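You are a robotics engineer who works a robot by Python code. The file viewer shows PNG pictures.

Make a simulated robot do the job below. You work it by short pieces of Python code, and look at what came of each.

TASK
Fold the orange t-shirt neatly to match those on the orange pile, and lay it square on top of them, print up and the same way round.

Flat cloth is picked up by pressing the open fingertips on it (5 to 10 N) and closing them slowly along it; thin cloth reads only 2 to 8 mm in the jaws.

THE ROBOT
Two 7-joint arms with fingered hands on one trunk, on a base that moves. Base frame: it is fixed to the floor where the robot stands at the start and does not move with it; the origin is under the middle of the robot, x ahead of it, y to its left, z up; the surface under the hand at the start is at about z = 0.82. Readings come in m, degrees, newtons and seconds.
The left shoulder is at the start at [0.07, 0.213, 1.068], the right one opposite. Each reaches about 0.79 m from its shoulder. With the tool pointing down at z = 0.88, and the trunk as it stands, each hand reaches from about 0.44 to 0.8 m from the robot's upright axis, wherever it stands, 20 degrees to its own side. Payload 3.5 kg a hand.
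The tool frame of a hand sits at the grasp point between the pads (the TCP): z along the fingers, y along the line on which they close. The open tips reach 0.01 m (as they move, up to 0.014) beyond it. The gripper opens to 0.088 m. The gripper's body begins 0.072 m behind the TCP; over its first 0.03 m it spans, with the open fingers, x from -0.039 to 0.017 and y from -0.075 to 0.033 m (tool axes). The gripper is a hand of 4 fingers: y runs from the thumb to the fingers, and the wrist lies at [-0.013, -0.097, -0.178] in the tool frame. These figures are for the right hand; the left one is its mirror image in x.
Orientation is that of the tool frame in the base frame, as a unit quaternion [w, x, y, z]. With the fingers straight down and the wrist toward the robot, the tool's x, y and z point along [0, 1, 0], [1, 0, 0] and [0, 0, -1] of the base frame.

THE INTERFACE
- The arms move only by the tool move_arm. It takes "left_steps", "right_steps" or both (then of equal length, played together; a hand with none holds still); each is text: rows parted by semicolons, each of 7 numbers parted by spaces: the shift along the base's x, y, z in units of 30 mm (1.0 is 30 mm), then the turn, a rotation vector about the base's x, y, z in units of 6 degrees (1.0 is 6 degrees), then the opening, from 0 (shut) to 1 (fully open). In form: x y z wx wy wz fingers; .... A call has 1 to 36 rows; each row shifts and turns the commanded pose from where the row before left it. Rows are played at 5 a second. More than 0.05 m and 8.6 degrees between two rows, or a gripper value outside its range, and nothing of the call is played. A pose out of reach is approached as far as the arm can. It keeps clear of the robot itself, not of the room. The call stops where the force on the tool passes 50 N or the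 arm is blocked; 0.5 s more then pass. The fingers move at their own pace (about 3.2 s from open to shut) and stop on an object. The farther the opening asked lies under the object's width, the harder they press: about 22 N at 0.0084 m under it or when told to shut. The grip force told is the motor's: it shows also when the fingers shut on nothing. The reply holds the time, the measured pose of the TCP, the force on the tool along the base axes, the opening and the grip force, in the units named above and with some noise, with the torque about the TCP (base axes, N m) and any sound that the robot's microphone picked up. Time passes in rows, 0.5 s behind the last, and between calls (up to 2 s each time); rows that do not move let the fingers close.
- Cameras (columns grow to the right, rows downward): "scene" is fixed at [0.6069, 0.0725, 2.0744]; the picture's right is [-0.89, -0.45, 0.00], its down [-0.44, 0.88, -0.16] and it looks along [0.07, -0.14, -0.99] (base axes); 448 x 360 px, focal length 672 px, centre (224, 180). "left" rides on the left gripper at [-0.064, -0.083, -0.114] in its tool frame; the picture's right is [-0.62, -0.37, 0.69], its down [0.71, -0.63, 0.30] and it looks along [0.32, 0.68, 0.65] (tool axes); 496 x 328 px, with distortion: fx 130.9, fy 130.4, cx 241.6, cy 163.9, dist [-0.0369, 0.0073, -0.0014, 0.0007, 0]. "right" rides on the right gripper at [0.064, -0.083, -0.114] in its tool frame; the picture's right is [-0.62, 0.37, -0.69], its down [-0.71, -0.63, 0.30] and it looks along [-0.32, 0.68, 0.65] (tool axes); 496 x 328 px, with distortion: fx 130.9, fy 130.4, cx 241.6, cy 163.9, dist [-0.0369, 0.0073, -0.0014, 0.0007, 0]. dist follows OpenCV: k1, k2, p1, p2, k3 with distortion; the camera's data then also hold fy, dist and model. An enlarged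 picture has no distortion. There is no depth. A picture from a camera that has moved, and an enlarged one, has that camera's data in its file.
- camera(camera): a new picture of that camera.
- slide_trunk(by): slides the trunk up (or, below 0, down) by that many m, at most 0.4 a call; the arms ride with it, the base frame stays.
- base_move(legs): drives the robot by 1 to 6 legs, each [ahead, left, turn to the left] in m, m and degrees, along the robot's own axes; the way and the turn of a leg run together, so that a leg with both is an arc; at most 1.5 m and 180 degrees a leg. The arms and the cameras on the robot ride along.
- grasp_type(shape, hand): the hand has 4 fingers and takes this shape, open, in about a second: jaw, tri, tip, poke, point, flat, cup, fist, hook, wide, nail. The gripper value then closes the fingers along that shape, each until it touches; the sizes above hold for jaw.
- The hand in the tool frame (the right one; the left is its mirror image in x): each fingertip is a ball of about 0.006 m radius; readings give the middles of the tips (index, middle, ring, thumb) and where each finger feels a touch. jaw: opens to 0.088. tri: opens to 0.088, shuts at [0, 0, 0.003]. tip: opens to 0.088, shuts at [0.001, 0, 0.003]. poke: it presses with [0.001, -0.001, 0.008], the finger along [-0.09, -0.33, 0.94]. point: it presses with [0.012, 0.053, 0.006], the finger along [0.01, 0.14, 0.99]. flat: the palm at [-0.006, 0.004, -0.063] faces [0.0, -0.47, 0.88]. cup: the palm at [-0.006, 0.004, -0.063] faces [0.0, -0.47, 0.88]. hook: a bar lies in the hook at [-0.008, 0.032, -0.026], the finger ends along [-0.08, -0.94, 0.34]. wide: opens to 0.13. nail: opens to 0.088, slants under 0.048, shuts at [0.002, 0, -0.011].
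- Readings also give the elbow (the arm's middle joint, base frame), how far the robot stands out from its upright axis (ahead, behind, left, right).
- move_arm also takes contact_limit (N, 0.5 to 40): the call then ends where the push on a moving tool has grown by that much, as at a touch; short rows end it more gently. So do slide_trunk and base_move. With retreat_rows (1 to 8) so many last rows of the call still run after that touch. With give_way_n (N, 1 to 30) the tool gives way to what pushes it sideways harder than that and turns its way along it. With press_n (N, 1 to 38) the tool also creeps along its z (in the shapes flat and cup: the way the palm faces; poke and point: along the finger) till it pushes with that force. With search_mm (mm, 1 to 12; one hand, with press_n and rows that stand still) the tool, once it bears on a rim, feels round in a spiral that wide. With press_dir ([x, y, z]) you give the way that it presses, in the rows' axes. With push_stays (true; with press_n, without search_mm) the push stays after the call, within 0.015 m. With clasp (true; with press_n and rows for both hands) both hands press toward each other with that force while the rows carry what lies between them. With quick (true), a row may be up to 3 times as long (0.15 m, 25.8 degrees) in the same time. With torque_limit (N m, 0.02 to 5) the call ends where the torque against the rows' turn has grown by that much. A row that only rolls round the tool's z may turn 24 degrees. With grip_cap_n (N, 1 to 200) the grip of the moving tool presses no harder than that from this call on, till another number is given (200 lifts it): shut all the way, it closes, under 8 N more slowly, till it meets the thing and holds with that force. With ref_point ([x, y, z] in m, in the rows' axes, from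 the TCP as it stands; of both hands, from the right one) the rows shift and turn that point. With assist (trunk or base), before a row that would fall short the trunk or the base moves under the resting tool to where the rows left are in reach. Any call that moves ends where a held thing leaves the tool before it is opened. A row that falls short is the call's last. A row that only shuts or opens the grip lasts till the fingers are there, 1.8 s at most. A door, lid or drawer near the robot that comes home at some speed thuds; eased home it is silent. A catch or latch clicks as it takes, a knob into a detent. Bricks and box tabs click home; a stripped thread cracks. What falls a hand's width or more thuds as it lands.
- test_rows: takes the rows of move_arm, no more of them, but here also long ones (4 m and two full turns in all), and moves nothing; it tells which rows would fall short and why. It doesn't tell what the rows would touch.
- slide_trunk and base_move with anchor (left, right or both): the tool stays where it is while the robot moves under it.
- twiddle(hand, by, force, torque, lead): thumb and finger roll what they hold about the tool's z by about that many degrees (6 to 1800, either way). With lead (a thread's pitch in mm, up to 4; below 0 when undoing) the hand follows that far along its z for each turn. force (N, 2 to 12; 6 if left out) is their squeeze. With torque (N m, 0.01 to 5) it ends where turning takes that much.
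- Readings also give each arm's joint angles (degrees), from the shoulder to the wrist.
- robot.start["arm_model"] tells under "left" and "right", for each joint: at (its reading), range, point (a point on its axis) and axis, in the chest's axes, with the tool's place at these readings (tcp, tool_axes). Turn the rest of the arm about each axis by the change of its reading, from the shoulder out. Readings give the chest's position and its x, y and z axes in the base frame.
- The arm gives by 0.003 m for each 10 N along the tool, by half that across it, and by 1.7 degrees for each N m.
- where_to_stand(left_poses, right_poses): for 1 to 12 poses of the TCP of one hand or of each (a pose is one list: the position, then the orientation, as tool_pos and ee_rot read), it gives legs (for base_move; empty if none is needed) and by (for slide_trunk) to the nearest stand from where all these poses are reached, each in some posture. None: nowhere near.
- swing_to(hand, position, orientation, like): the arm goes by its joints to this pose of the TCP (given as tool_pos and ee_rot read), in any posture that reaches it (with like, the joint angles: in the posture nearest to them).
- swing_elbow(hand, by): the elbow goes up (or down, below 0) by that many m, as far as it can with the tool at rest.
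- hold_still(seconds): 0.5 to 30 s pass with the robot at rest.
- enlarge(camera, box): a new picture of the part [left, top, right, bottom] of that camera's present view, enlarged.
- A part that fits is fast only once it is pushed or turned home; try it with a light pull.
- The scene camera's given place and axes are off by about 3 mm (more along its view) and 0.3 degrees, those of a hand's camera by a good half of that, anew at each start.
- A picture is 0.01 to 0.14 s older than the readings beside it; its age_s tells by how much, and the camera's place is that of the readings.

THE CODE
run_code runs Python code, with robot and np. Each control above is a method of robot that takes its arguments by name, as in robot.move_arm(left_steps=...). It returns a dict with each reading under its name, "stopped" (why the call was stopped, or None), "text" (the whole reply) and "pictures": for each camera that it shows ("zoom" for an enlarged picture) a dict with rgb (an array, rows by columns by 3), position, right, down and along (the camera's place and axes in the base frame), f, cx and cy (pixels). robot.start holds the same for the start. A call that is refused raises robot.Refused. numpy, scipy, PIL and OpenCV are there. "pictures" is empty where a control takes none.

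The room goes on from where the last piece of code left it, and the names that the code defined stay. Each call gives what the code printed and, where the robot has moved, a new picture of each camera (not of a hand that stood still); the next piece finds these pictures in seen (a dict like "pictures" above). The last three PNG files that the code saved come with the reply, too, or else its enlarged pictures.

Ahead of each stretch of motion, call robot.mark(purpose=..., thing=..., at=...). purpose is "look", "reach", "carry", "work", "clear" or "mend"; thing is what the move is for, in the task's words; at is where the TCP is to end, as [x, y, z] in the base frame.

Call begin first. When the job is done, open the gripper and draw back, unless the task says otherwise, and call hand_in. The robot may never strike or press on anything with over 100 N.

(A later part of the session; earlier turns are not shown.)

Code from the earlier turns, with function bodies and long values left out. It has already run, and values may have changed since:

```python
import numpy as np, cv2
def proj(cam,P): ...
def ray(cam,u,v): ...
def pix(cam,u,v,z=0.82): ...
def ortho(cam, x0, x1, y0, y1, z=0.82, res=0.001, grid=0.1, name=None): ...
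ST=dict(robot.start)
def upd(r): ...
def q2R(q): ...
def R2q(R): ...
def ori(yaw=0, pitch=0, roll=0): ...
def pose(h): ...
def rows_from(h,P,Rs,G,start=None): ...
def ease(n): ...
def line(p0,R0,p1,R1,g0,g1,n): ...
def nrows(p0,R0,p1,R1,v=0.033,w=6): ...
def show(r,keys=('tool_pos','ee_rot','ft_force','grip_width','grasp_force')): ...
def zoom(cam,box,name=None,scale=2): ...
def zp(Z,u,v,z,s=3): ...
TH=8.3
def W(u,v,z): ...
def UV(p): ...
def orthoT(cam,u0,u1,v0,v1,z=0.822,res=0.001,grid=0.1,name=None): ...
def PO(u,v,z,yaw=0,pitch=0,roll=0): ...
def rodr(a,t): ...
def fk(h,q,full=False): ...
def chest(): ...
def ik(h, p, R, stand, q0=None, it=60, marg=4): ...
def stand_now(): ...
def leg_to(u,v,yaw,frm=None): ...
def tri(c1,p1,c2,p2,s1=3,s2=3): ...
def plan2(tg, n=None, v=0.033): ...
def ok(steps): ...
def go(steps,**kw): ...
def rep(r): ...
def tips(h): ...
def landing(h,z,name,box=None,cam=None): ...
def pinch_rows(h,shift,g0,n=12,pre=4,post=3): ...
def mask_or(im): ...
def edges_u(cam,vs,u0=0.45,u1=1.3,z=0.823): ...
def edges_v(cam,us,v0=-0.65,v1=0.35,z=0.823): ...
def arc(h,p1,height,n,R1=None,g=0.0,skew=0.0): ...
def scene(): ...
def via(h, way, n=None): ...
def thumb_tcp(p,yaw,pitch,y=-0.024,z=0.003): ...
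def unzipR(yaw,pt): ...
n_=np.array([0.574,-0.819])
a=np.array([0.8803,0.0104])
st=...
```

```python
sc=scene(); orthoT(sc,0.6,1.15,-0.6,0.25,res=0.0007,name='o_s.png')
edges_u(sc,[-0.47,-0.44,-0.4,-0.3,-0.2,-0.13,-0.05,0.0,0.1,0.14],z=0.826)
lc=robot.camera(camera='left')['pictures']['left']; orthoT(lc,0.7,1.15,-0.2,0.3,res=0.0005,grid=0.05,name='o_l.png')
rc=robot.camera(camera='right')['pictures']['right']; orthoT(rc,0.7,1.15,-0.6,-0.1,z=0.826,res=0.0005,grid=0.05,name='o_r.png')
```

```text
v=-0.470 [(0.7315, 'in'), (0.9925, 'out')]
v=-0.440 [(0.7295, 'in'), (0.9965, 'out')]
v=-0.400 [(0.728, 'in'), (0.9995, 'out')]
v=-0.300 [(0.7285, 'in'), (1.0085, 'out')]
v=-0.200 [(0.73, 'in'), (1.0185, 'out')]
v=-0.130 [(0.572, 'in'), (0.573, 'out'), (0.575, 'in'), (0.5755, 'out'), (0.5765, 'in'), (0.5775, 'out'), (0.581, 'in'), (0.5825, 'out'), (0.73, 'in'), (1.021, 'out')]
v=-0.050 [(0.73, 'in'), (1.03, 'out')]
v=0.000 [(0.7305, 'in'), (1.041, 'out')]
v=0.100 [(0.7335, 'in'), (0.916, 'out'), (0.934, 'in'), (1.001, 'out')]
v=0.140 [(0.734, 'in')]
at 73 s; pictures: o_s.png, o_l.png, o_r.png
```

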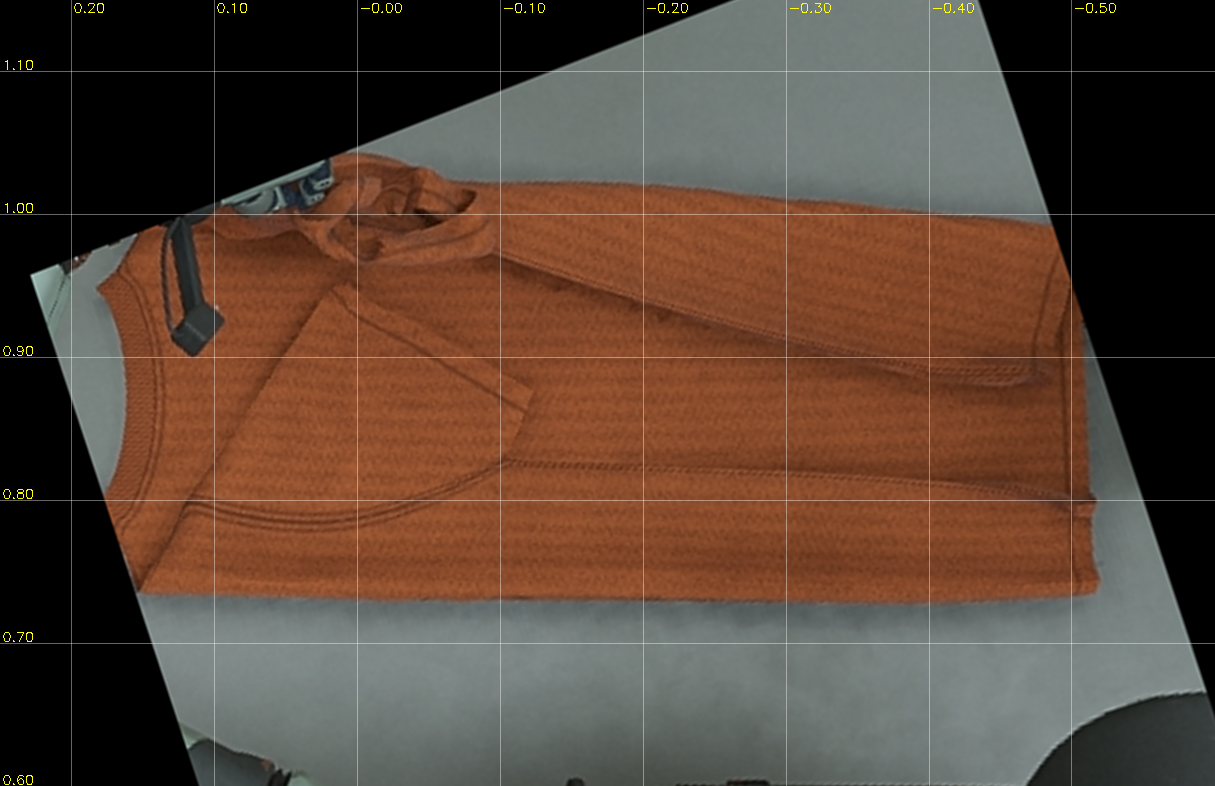

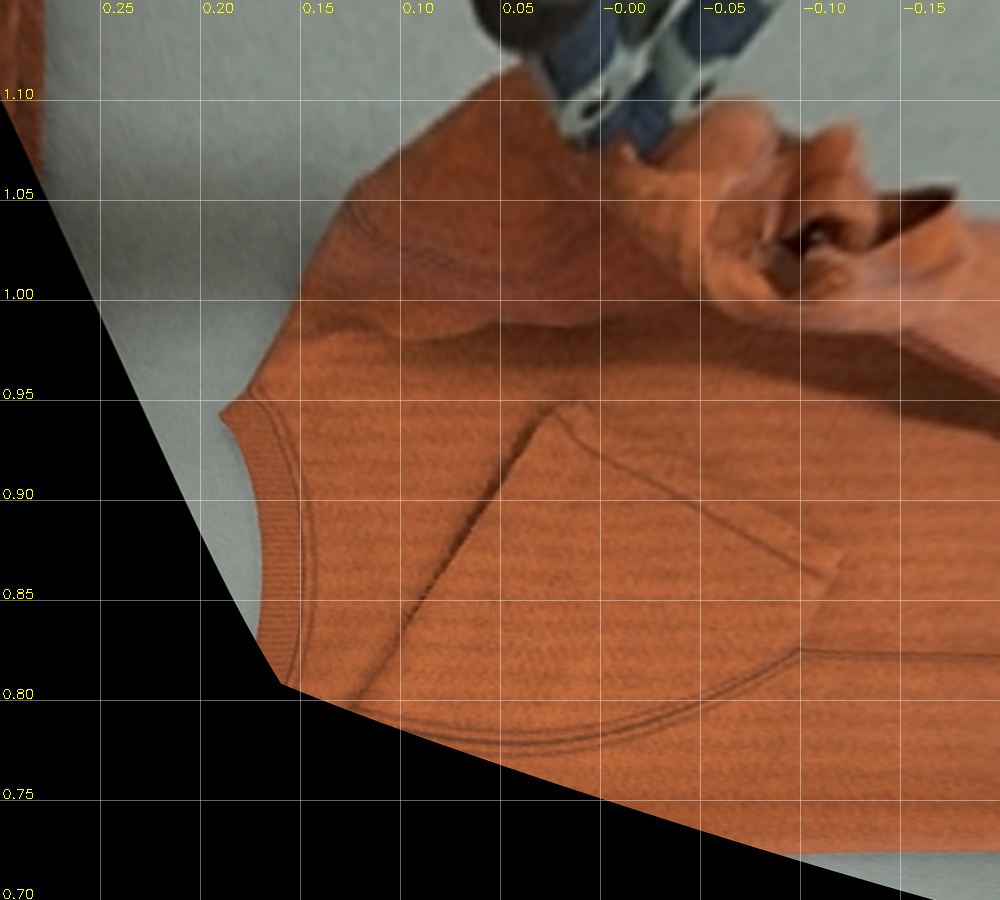

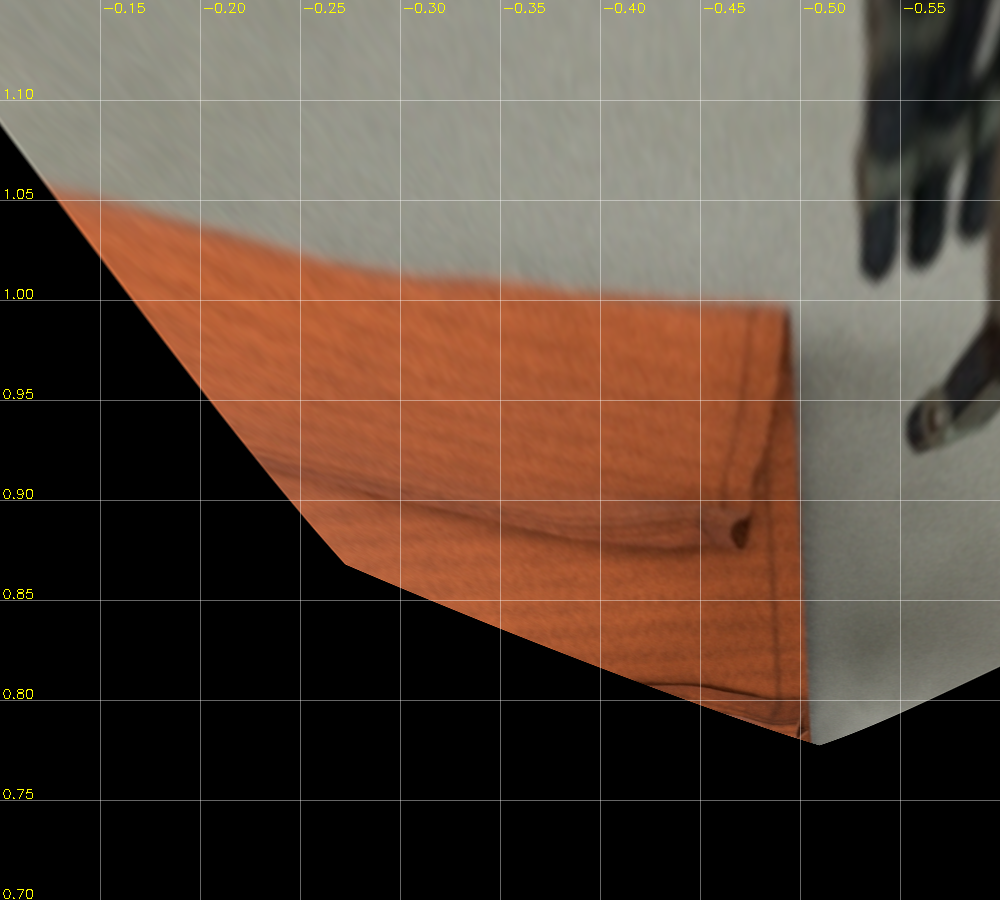

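```python
st={'left_steps':via('left',[(4,(0.908,0.046,0.945),(-55,3),0),(8,(0.866,0.044,0.895),(-55,5),0),(12,(0.845,0.042,0.852),(-55,5),0)])}
if ok(st):
    r=go(st)
    sc=scene(); orthoT(sc,0.6,1.15,-0.6,0.25,res=0.0007,name='o_s.png')
    edges_u(sc,[-0.47,-0.44,-0.4,-0.3,-0.2,-0.13,-0.05,0.0,0.05,0.1,0.14],z=0.826)
    ZL=zoom('left',[180,100,330,270],'z1.png',2); Zs=zoom('scene',[0,170,170,350],'z2.png',3)
```

```text
t 75.8 stopped: None
  left [0.8449 0.0433 0.8521] yaw/roll/pitch [-55.   -0.1   4.8] F [0.5, -0.1, -0.4] w 0.0024 gf 21.7
  right [ 0.9171 -0.5335  0.8916] yaw/roll/pitch [14.8 -0.3  9.8] F [0.0, 0.0, -0.1] w 0.0343 gf 0.0
   ["left joints allow a turn about the tool's z of: [60.0, -70.0]"]
v=-0.470 [(0.7315, 'in'), (0.993, 'out')]
v=-0.440 [(0.7295, 'in'), (0.9965, 'out')]
v=-0.400 [(0.728, 'in'), (0.9985, 'out')]
v=-0.300 [(0.7285, 'in'), (1.002, 'out')]
v=-0.200 [(0.73, 'in'), (0.9955, 'out')]
v=-0.130 [(0.576, 'in'), (0.578, 'out'), (0.73, 'in'), (1.0, 'out')]
v=-0.050 [(0.7305, 'in'), (1.002, 'out')]
v=0.000 [(0.7305, 'in'), (1.005, 'out')]
v=0.050 [(0.732, 'in'), (0.833, 'out'), (0.9085, 'in'), (1.0015, 'out')]
v=0.100 [(0.802, 'in'), (0.81, 'out'), (0.8115, 'in'), (0.813, 'out'), (0.886, 'in'), (1.001, 'out')]
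v=0.140 [(0.734, 'in'), (0.796, 'out'), (0.8805, 'in')]
at 76 s; pictures: scene, left, o_s.png, z1.png, z2.png
```

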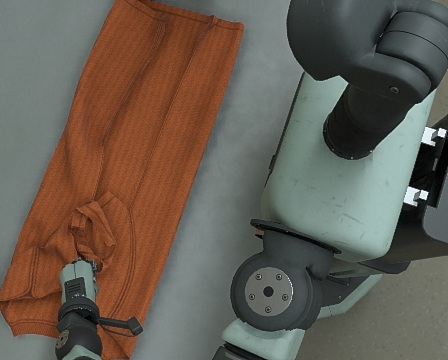

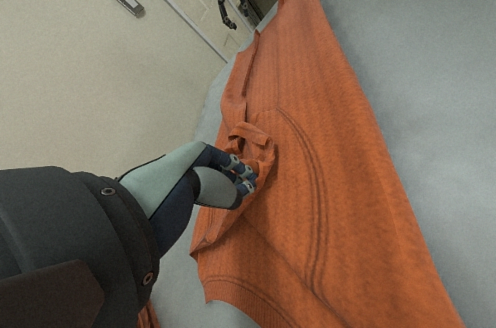

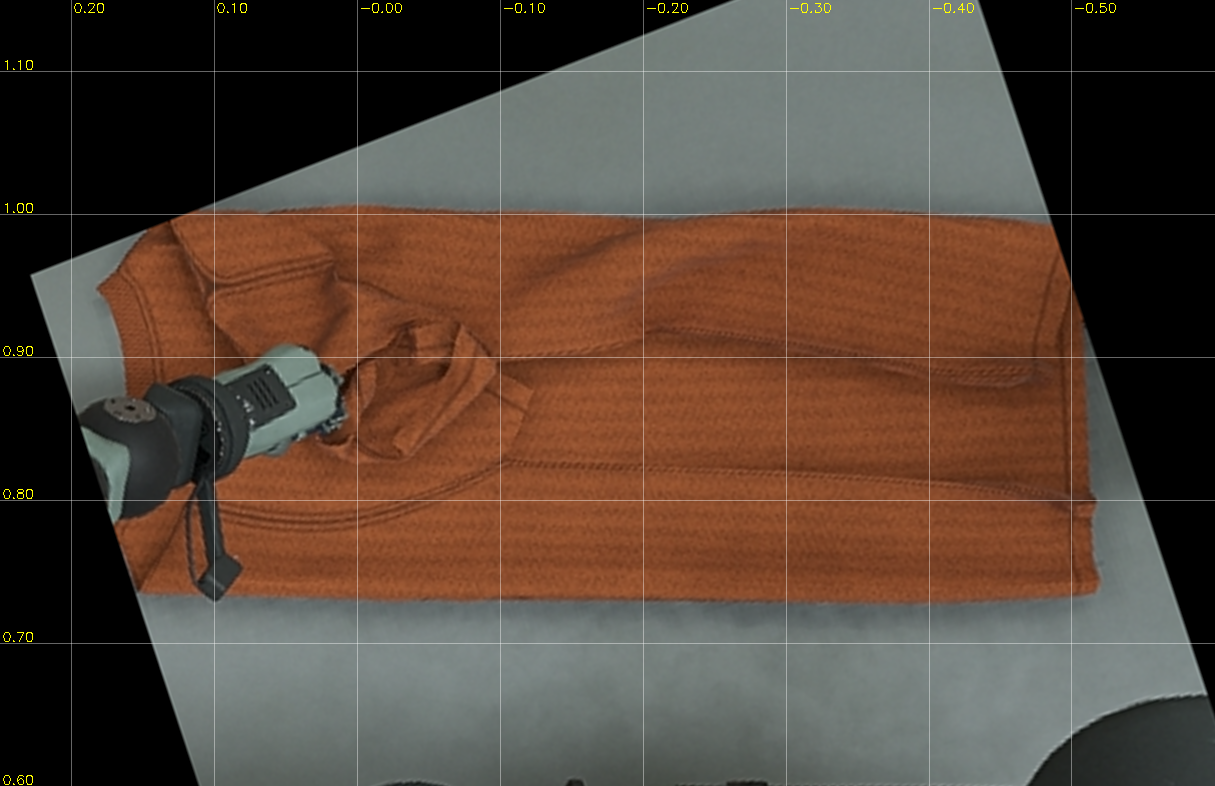

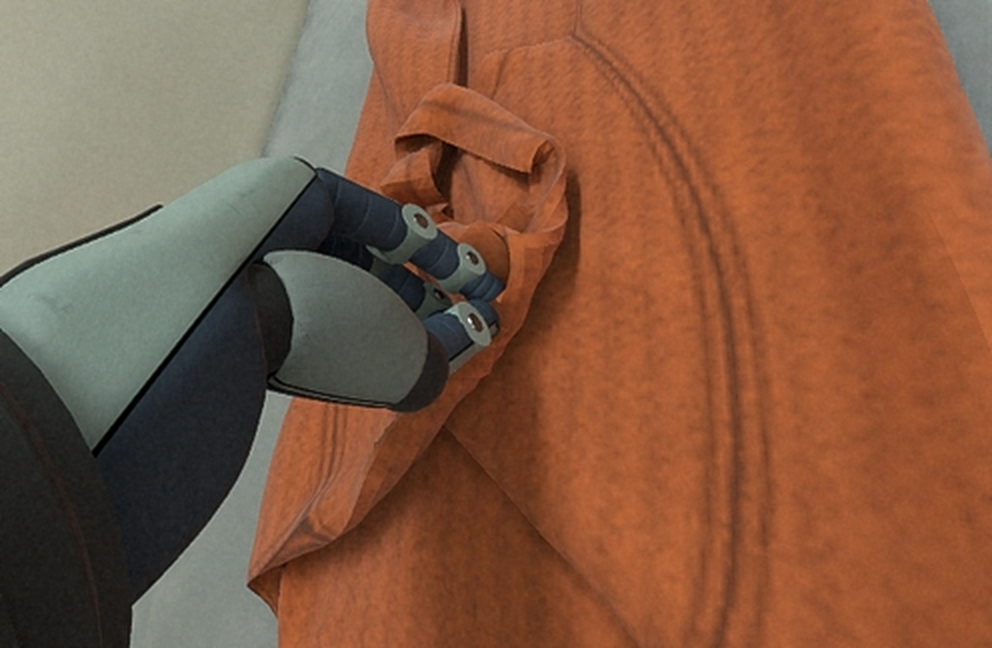

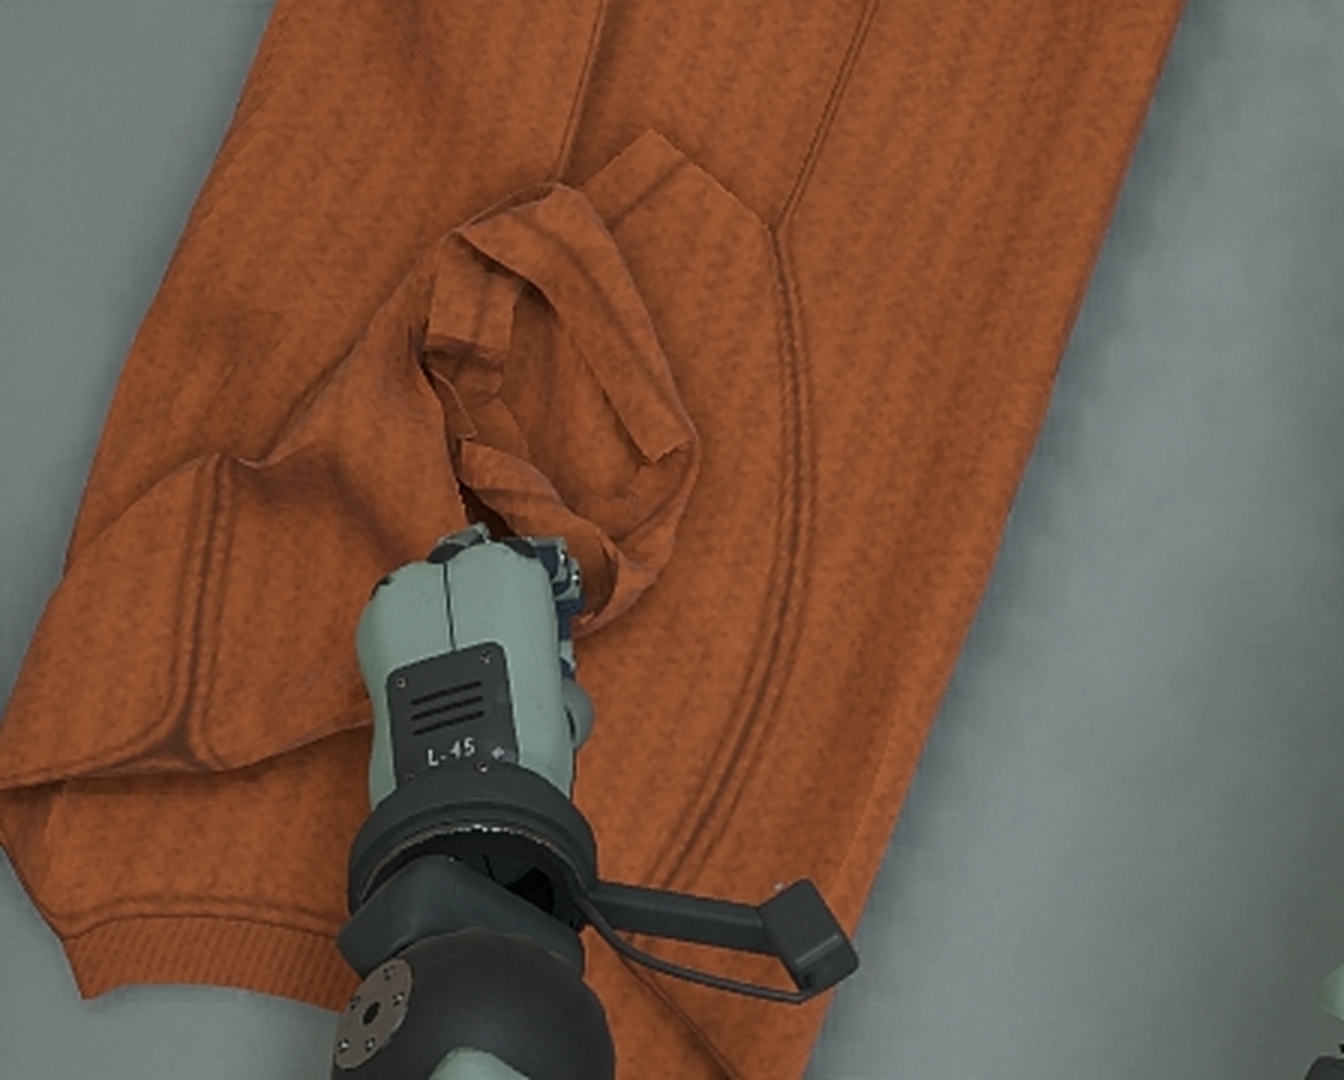

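```python
st={'left_steps':via('left',[(2,(0.843,0.046,0.847),(-55,5),0),(8,(0.836,0.056,0.847),(-55,5),0.35),(12,(0.833,0.075,0.885),(-55,5),0.4)])}
if ok(st):
    r=go(st)
    ZL=zoom('left',[230,100,330,230],'z1.png',3); Zs=zoom('scene',[20,185,140,300],'z2.png',3)
    orthoT(Zs,0.77,1.02,-0.14,0.14,z=0.835,res=0.00025,grid=0.05,name='z3.png')
```

```text
t 78.7 stopped: None
  left [0.8328 0.0745 0.8846] yaw/roll/pitch [-55.   -0.1   4.9] F [0.2, 0.6, -0.2] w 0.0336 gf 0.1
  right [ 0.9171 -0.5336  0.8916] yaw/roll/pitch [14.8 -0.3  9.8] F [0.0, 0.0, 0.1] w 0.0343 gf 0.0
   ["left joints allow a turn about the tool's z of: [50.0, -70.0]"]
at 79 s; pictures: scene, left, z1.png, z2.png, z3.png
```

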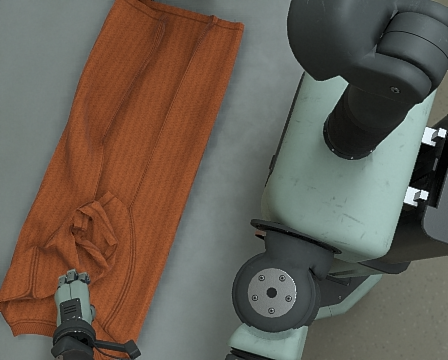

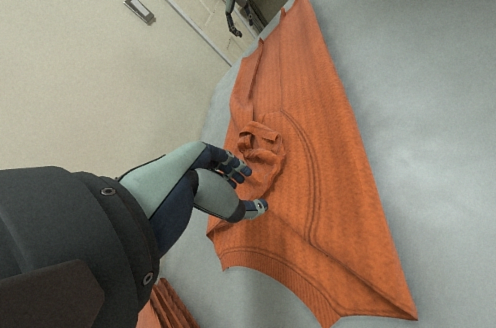

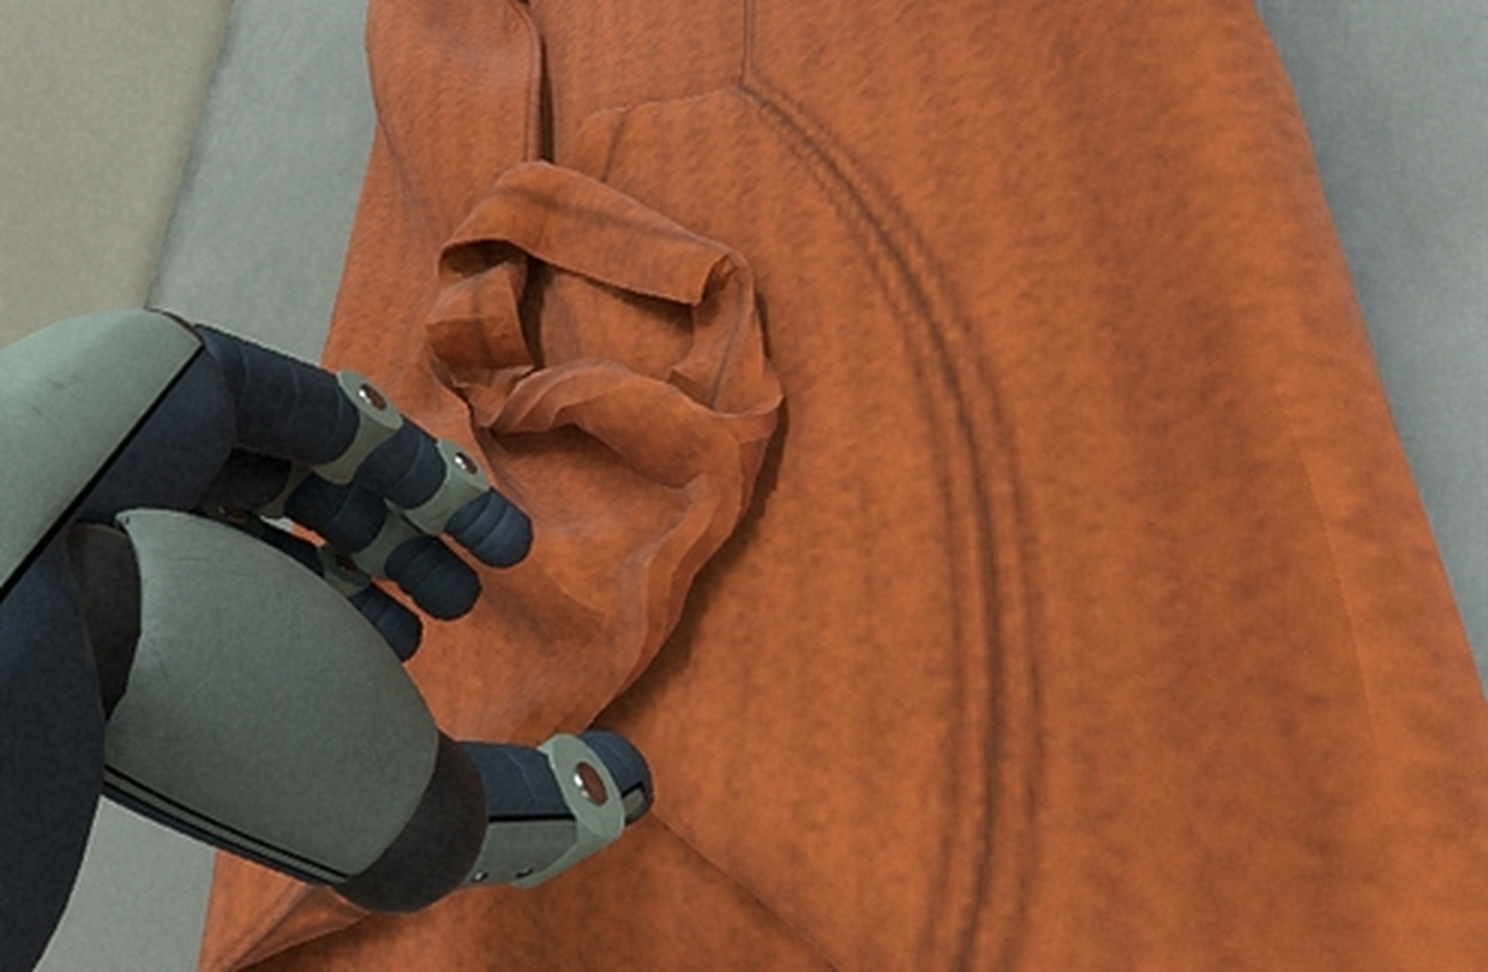

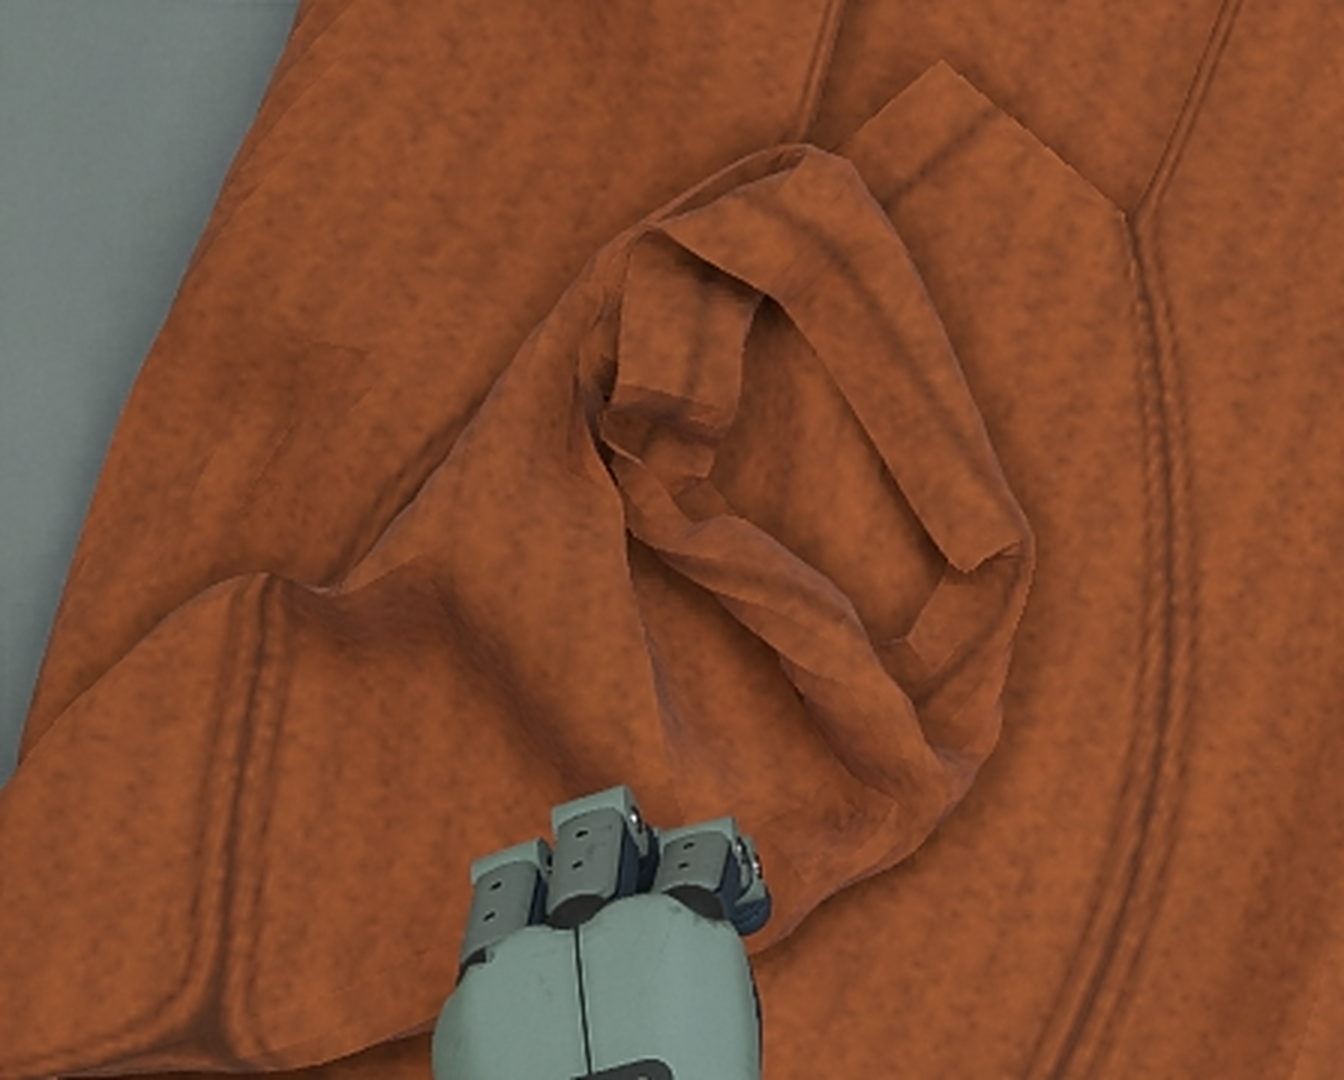

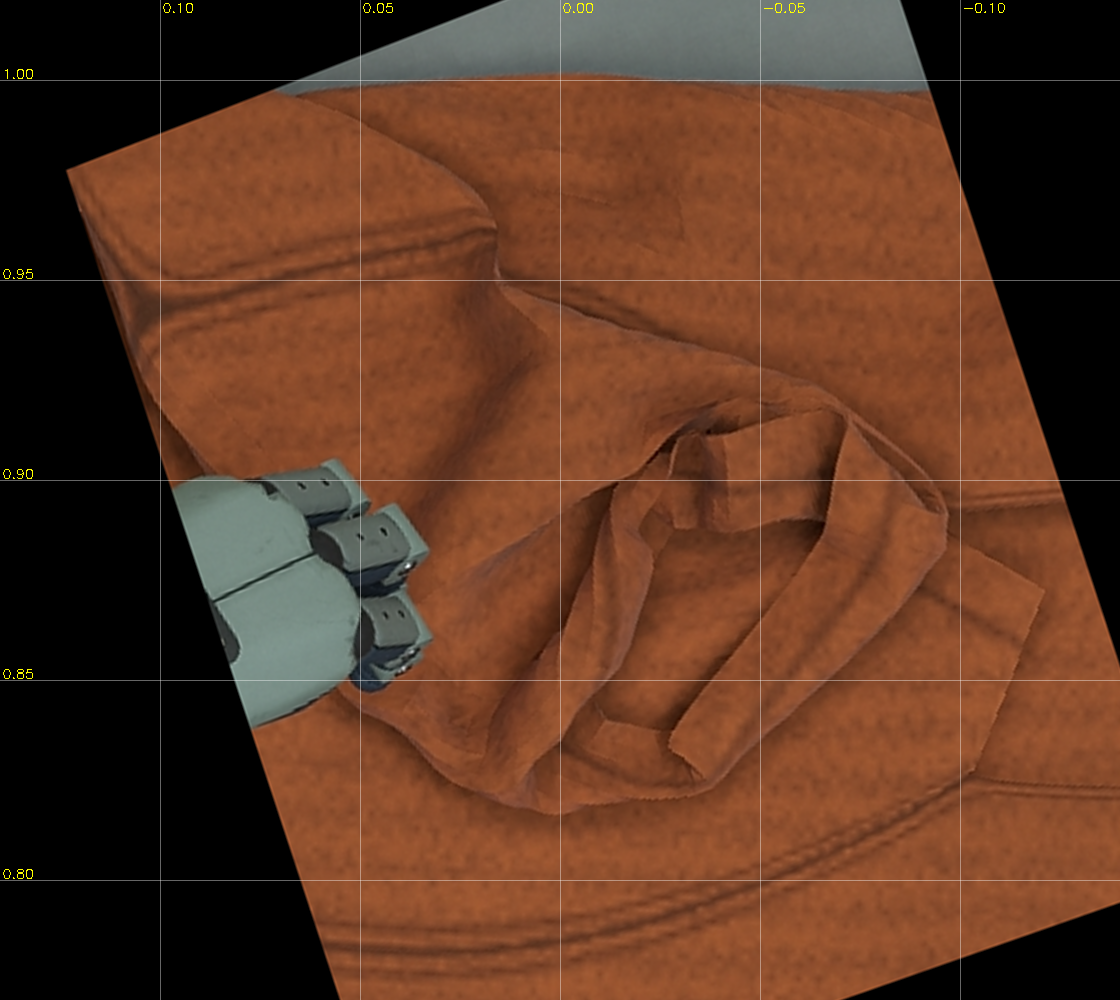

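```python
for n,a,b in [('kink',(700,303),(962,570)),('kink2',(727,256),(1025,540)),('C',(443,245),(652,226)),('band corner',(540,162),(848,160)),('sq',(428,322),(617,387)),('sq2',(518,322),(738,405)),('near cuff',(592,113),(941,60)),('near armpit',(742,88),(1127,216)),('roll',(742,440),(940,765)),('roll2',(487,430),(628,530)),('notch',(672,372),(905,640))]:
    print(n,tri(ZL,a,Zs,b))
```

```text
kink (array([ 0.8357, -0.0272,  0.828 ]), 0.0003)
kink2 (array([ 0.8263, -0.0363,  0.8297]), 0.0018)
C (array([ 0.9124, -0.0709,  0.849 ]), 0.0009)
band corner (array([ 0.8838, -0.0954,  0.838 ]), 0.0029)
sq (array([ 0.9072, -0.0385,  0.854 ]), 0.0023)
sq2 (array([ 0.889 , -0.0423,  0.8352]), 0.0049)
near cuff (array([ 0.8762, -0.1211,  0.8243]), 0.0032)
near armpit (array([ 0.8302, -0.1045,  0.8158]), 0.0003)
roll (array([0.8279, 0.0103, 0.8229]), 0.0009)
roll2 (array([ 0.9013, -0.0125,  0.832 ]), 0.0042)
notch (array([ 0.8422, -0.0103,  0.8288]), 0.002)
at 79 s; pictures: none, as the robot has not moved
```

```python
st={'left_steps':via('left',[(6,(0.895,-0.05,0.885),(-55,2),0.33),(9,(0.906,-0.070,0.868),(-55,0),0.33)])}
if ok(st):
    robot.mark(purpose='mend',thing='the turned-back cuff of the orange t-shirt',at=W(0.906,-0.07,0.843).tolist())
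    r=go(st); ZL=landing('left',0.842,'z1.png',box=[205,140,305,235])
```

```text
t 81.5 stopped: None
  left [ 0.9063 -0.0694  0.8689] yaw/roll/pitch [-55.1   0.1   0.4] F [0.3, 0.3, -0.3] w 0.0298 gf 0.1
  right [ 0.9171 -0.5339  0.8915] yaw/roll/pitch [14.8 -0.3  9.8] F [0.0, 0.1, 0.3] w 0.0343 gf 0.0
   ["left joints allow a turn about the tool's z of: [140.0, -50.0]"]
at 82 s; pictures: scene, left, z1.png
```

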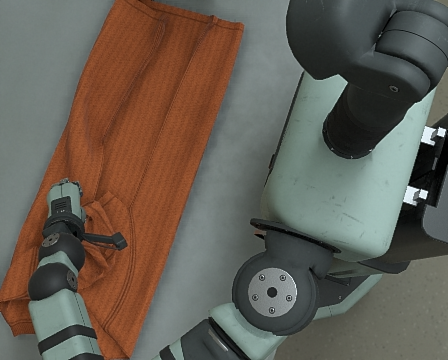

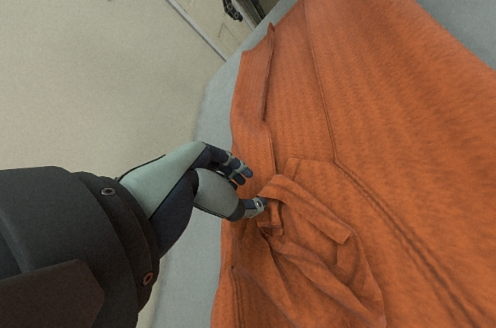

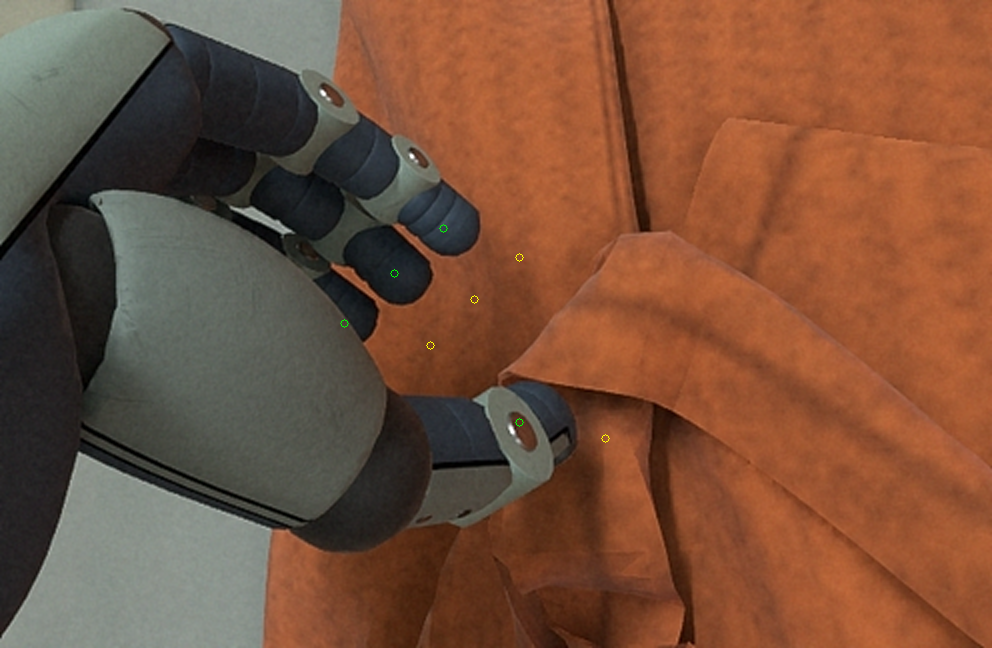

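```python
st={'left_steps':via('left',[(4,(0.907,-0.068,0.843),(-55,0),0.33),(11,(0.907,-0.068,0.843),(-55,0),0),(14,(0.907,-0.068,0.843),(-55,0),0),(18,(0.893,-0.085,0.868),(-55,0),0),(23,(0.862,-0.108,0.852),(-55,0),0)])}
if ok(st):
    r=go(st); ZL=zoom('left',[200,130,350,290],'z1.png',2); Zs=zoom('scene',[20,160,160,300],'z2.png',2)
```

```text
t 87.0 stopped: None
  left [ 0.8621 -0.1083  0.852 ] yaw/roll/pitch [-55.2   0.2  -0.2] F [0.8, 0.5, -0.5] w 0.0046 gf 21.8
  right [ 0.9172 -0.534   0.8915] yaw/roll/pitch [14.8 -0.3  9.8] F [0.0, 0.0, 0.4] w 0.0343 gf 0.0
   ["left joints allow a turn about the tool's z of: [140.0, -40.0]"]
at 87 s; pictures: scene, left, z1.png, z2.png
```

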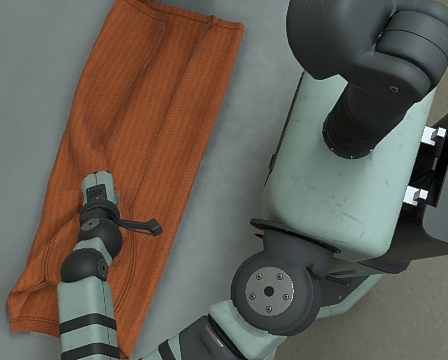

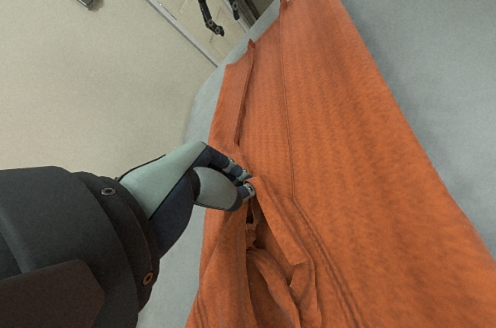

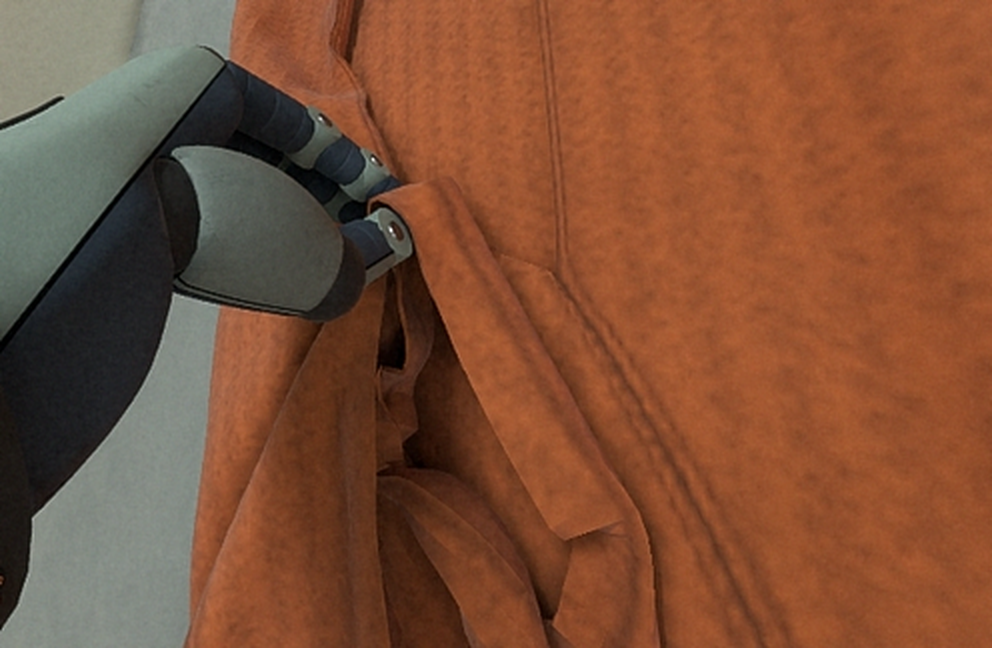

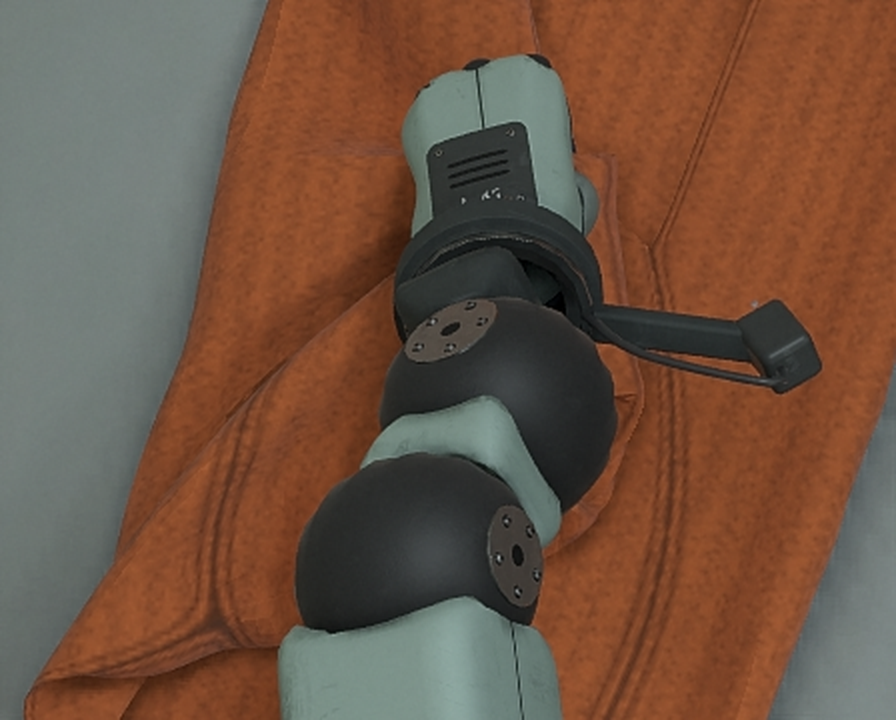

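```python
st={'left_steps':via('left',[(3,(0.868,-0.098,0.846),(-55,0),0),(9,(0.868,-0.098,0.846),(-55,0),0.33),(13,(0.87,-0.085,0.885),(-55,0),0.35),(21,(0.83,0.13,0.905),(-50,0),0.4)])}
if ok(st):
    r=go(st); ZL=zoom('left',[225,90,330,230],'z1.png',3); Zs=zoom('scene',[0,150,170,350],'z2.png',3)
    sc=scene(); orthoT(sc,0.6,1.15,-0.6,0.25,res=0.0007,name='o_s.png')
    edges_u(sc,[-0.47,-0.44,-0.4,-0.3,-0.2,-0.13,-0.05,0.0,0.05,0.1,0.14],z=0.826)
```

```text
t 93.5 stopped: None
  left [0.8299 0.1296 0.9044] yaw/roll/pitch [-49.9  -0.    0.1] F [0.1, 0.4, 0.0] w 0.0343 gf 0.1
  right [ 0.9173 -0.5335  0.8921] yaw/roll/pitch [14.8 -0.3  9.8] F [-0.2, 0.1, 0.3] w 0.0343 gf 0.2
   ["left joints allow a turn about the tool's z of: [50.0, -70.0]"]
v=-0.470 [(0.731, 'in'), (0.9935, 'out')]
v=-0.440 [(0.7295, 'in'), (0.9965, 'out')]
v=-0.400 [(0.728, 'in'), (0.999, 'out')]
v=-0.300 [(0.7285, 'in'), (1.003, 'out')]
v=-0.200 [(0.7295, 'in'), (0.995, 'out')]
v=-0.130 [(0.5815, 'in'), (0.5825, 'out'), (0.7295, 'in'), (0.992, 'out')]
v=-0.050 [(0.73, 'in'), (0.985, 'out')]
v=0.000 [(0.7305, 'in'), (0.9815, 'out')]
v=0.050 [(0.732, 'in'), (0.9775, 'out')]
v=0.100 [(0.7345, 'in'), (0.859, 'out'), (0.8825, 'in'), (0.8855, 'out'), (0.8975, 'in'), (0.9855, 'out')]
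v=0.140 [(0.735, 'in'), (0.843, 'out'), (0.909, 'in'), (0.9795, 'out')]
at 94 s; pictures: scene, left, z1.png, z2.png, o_s.png
```

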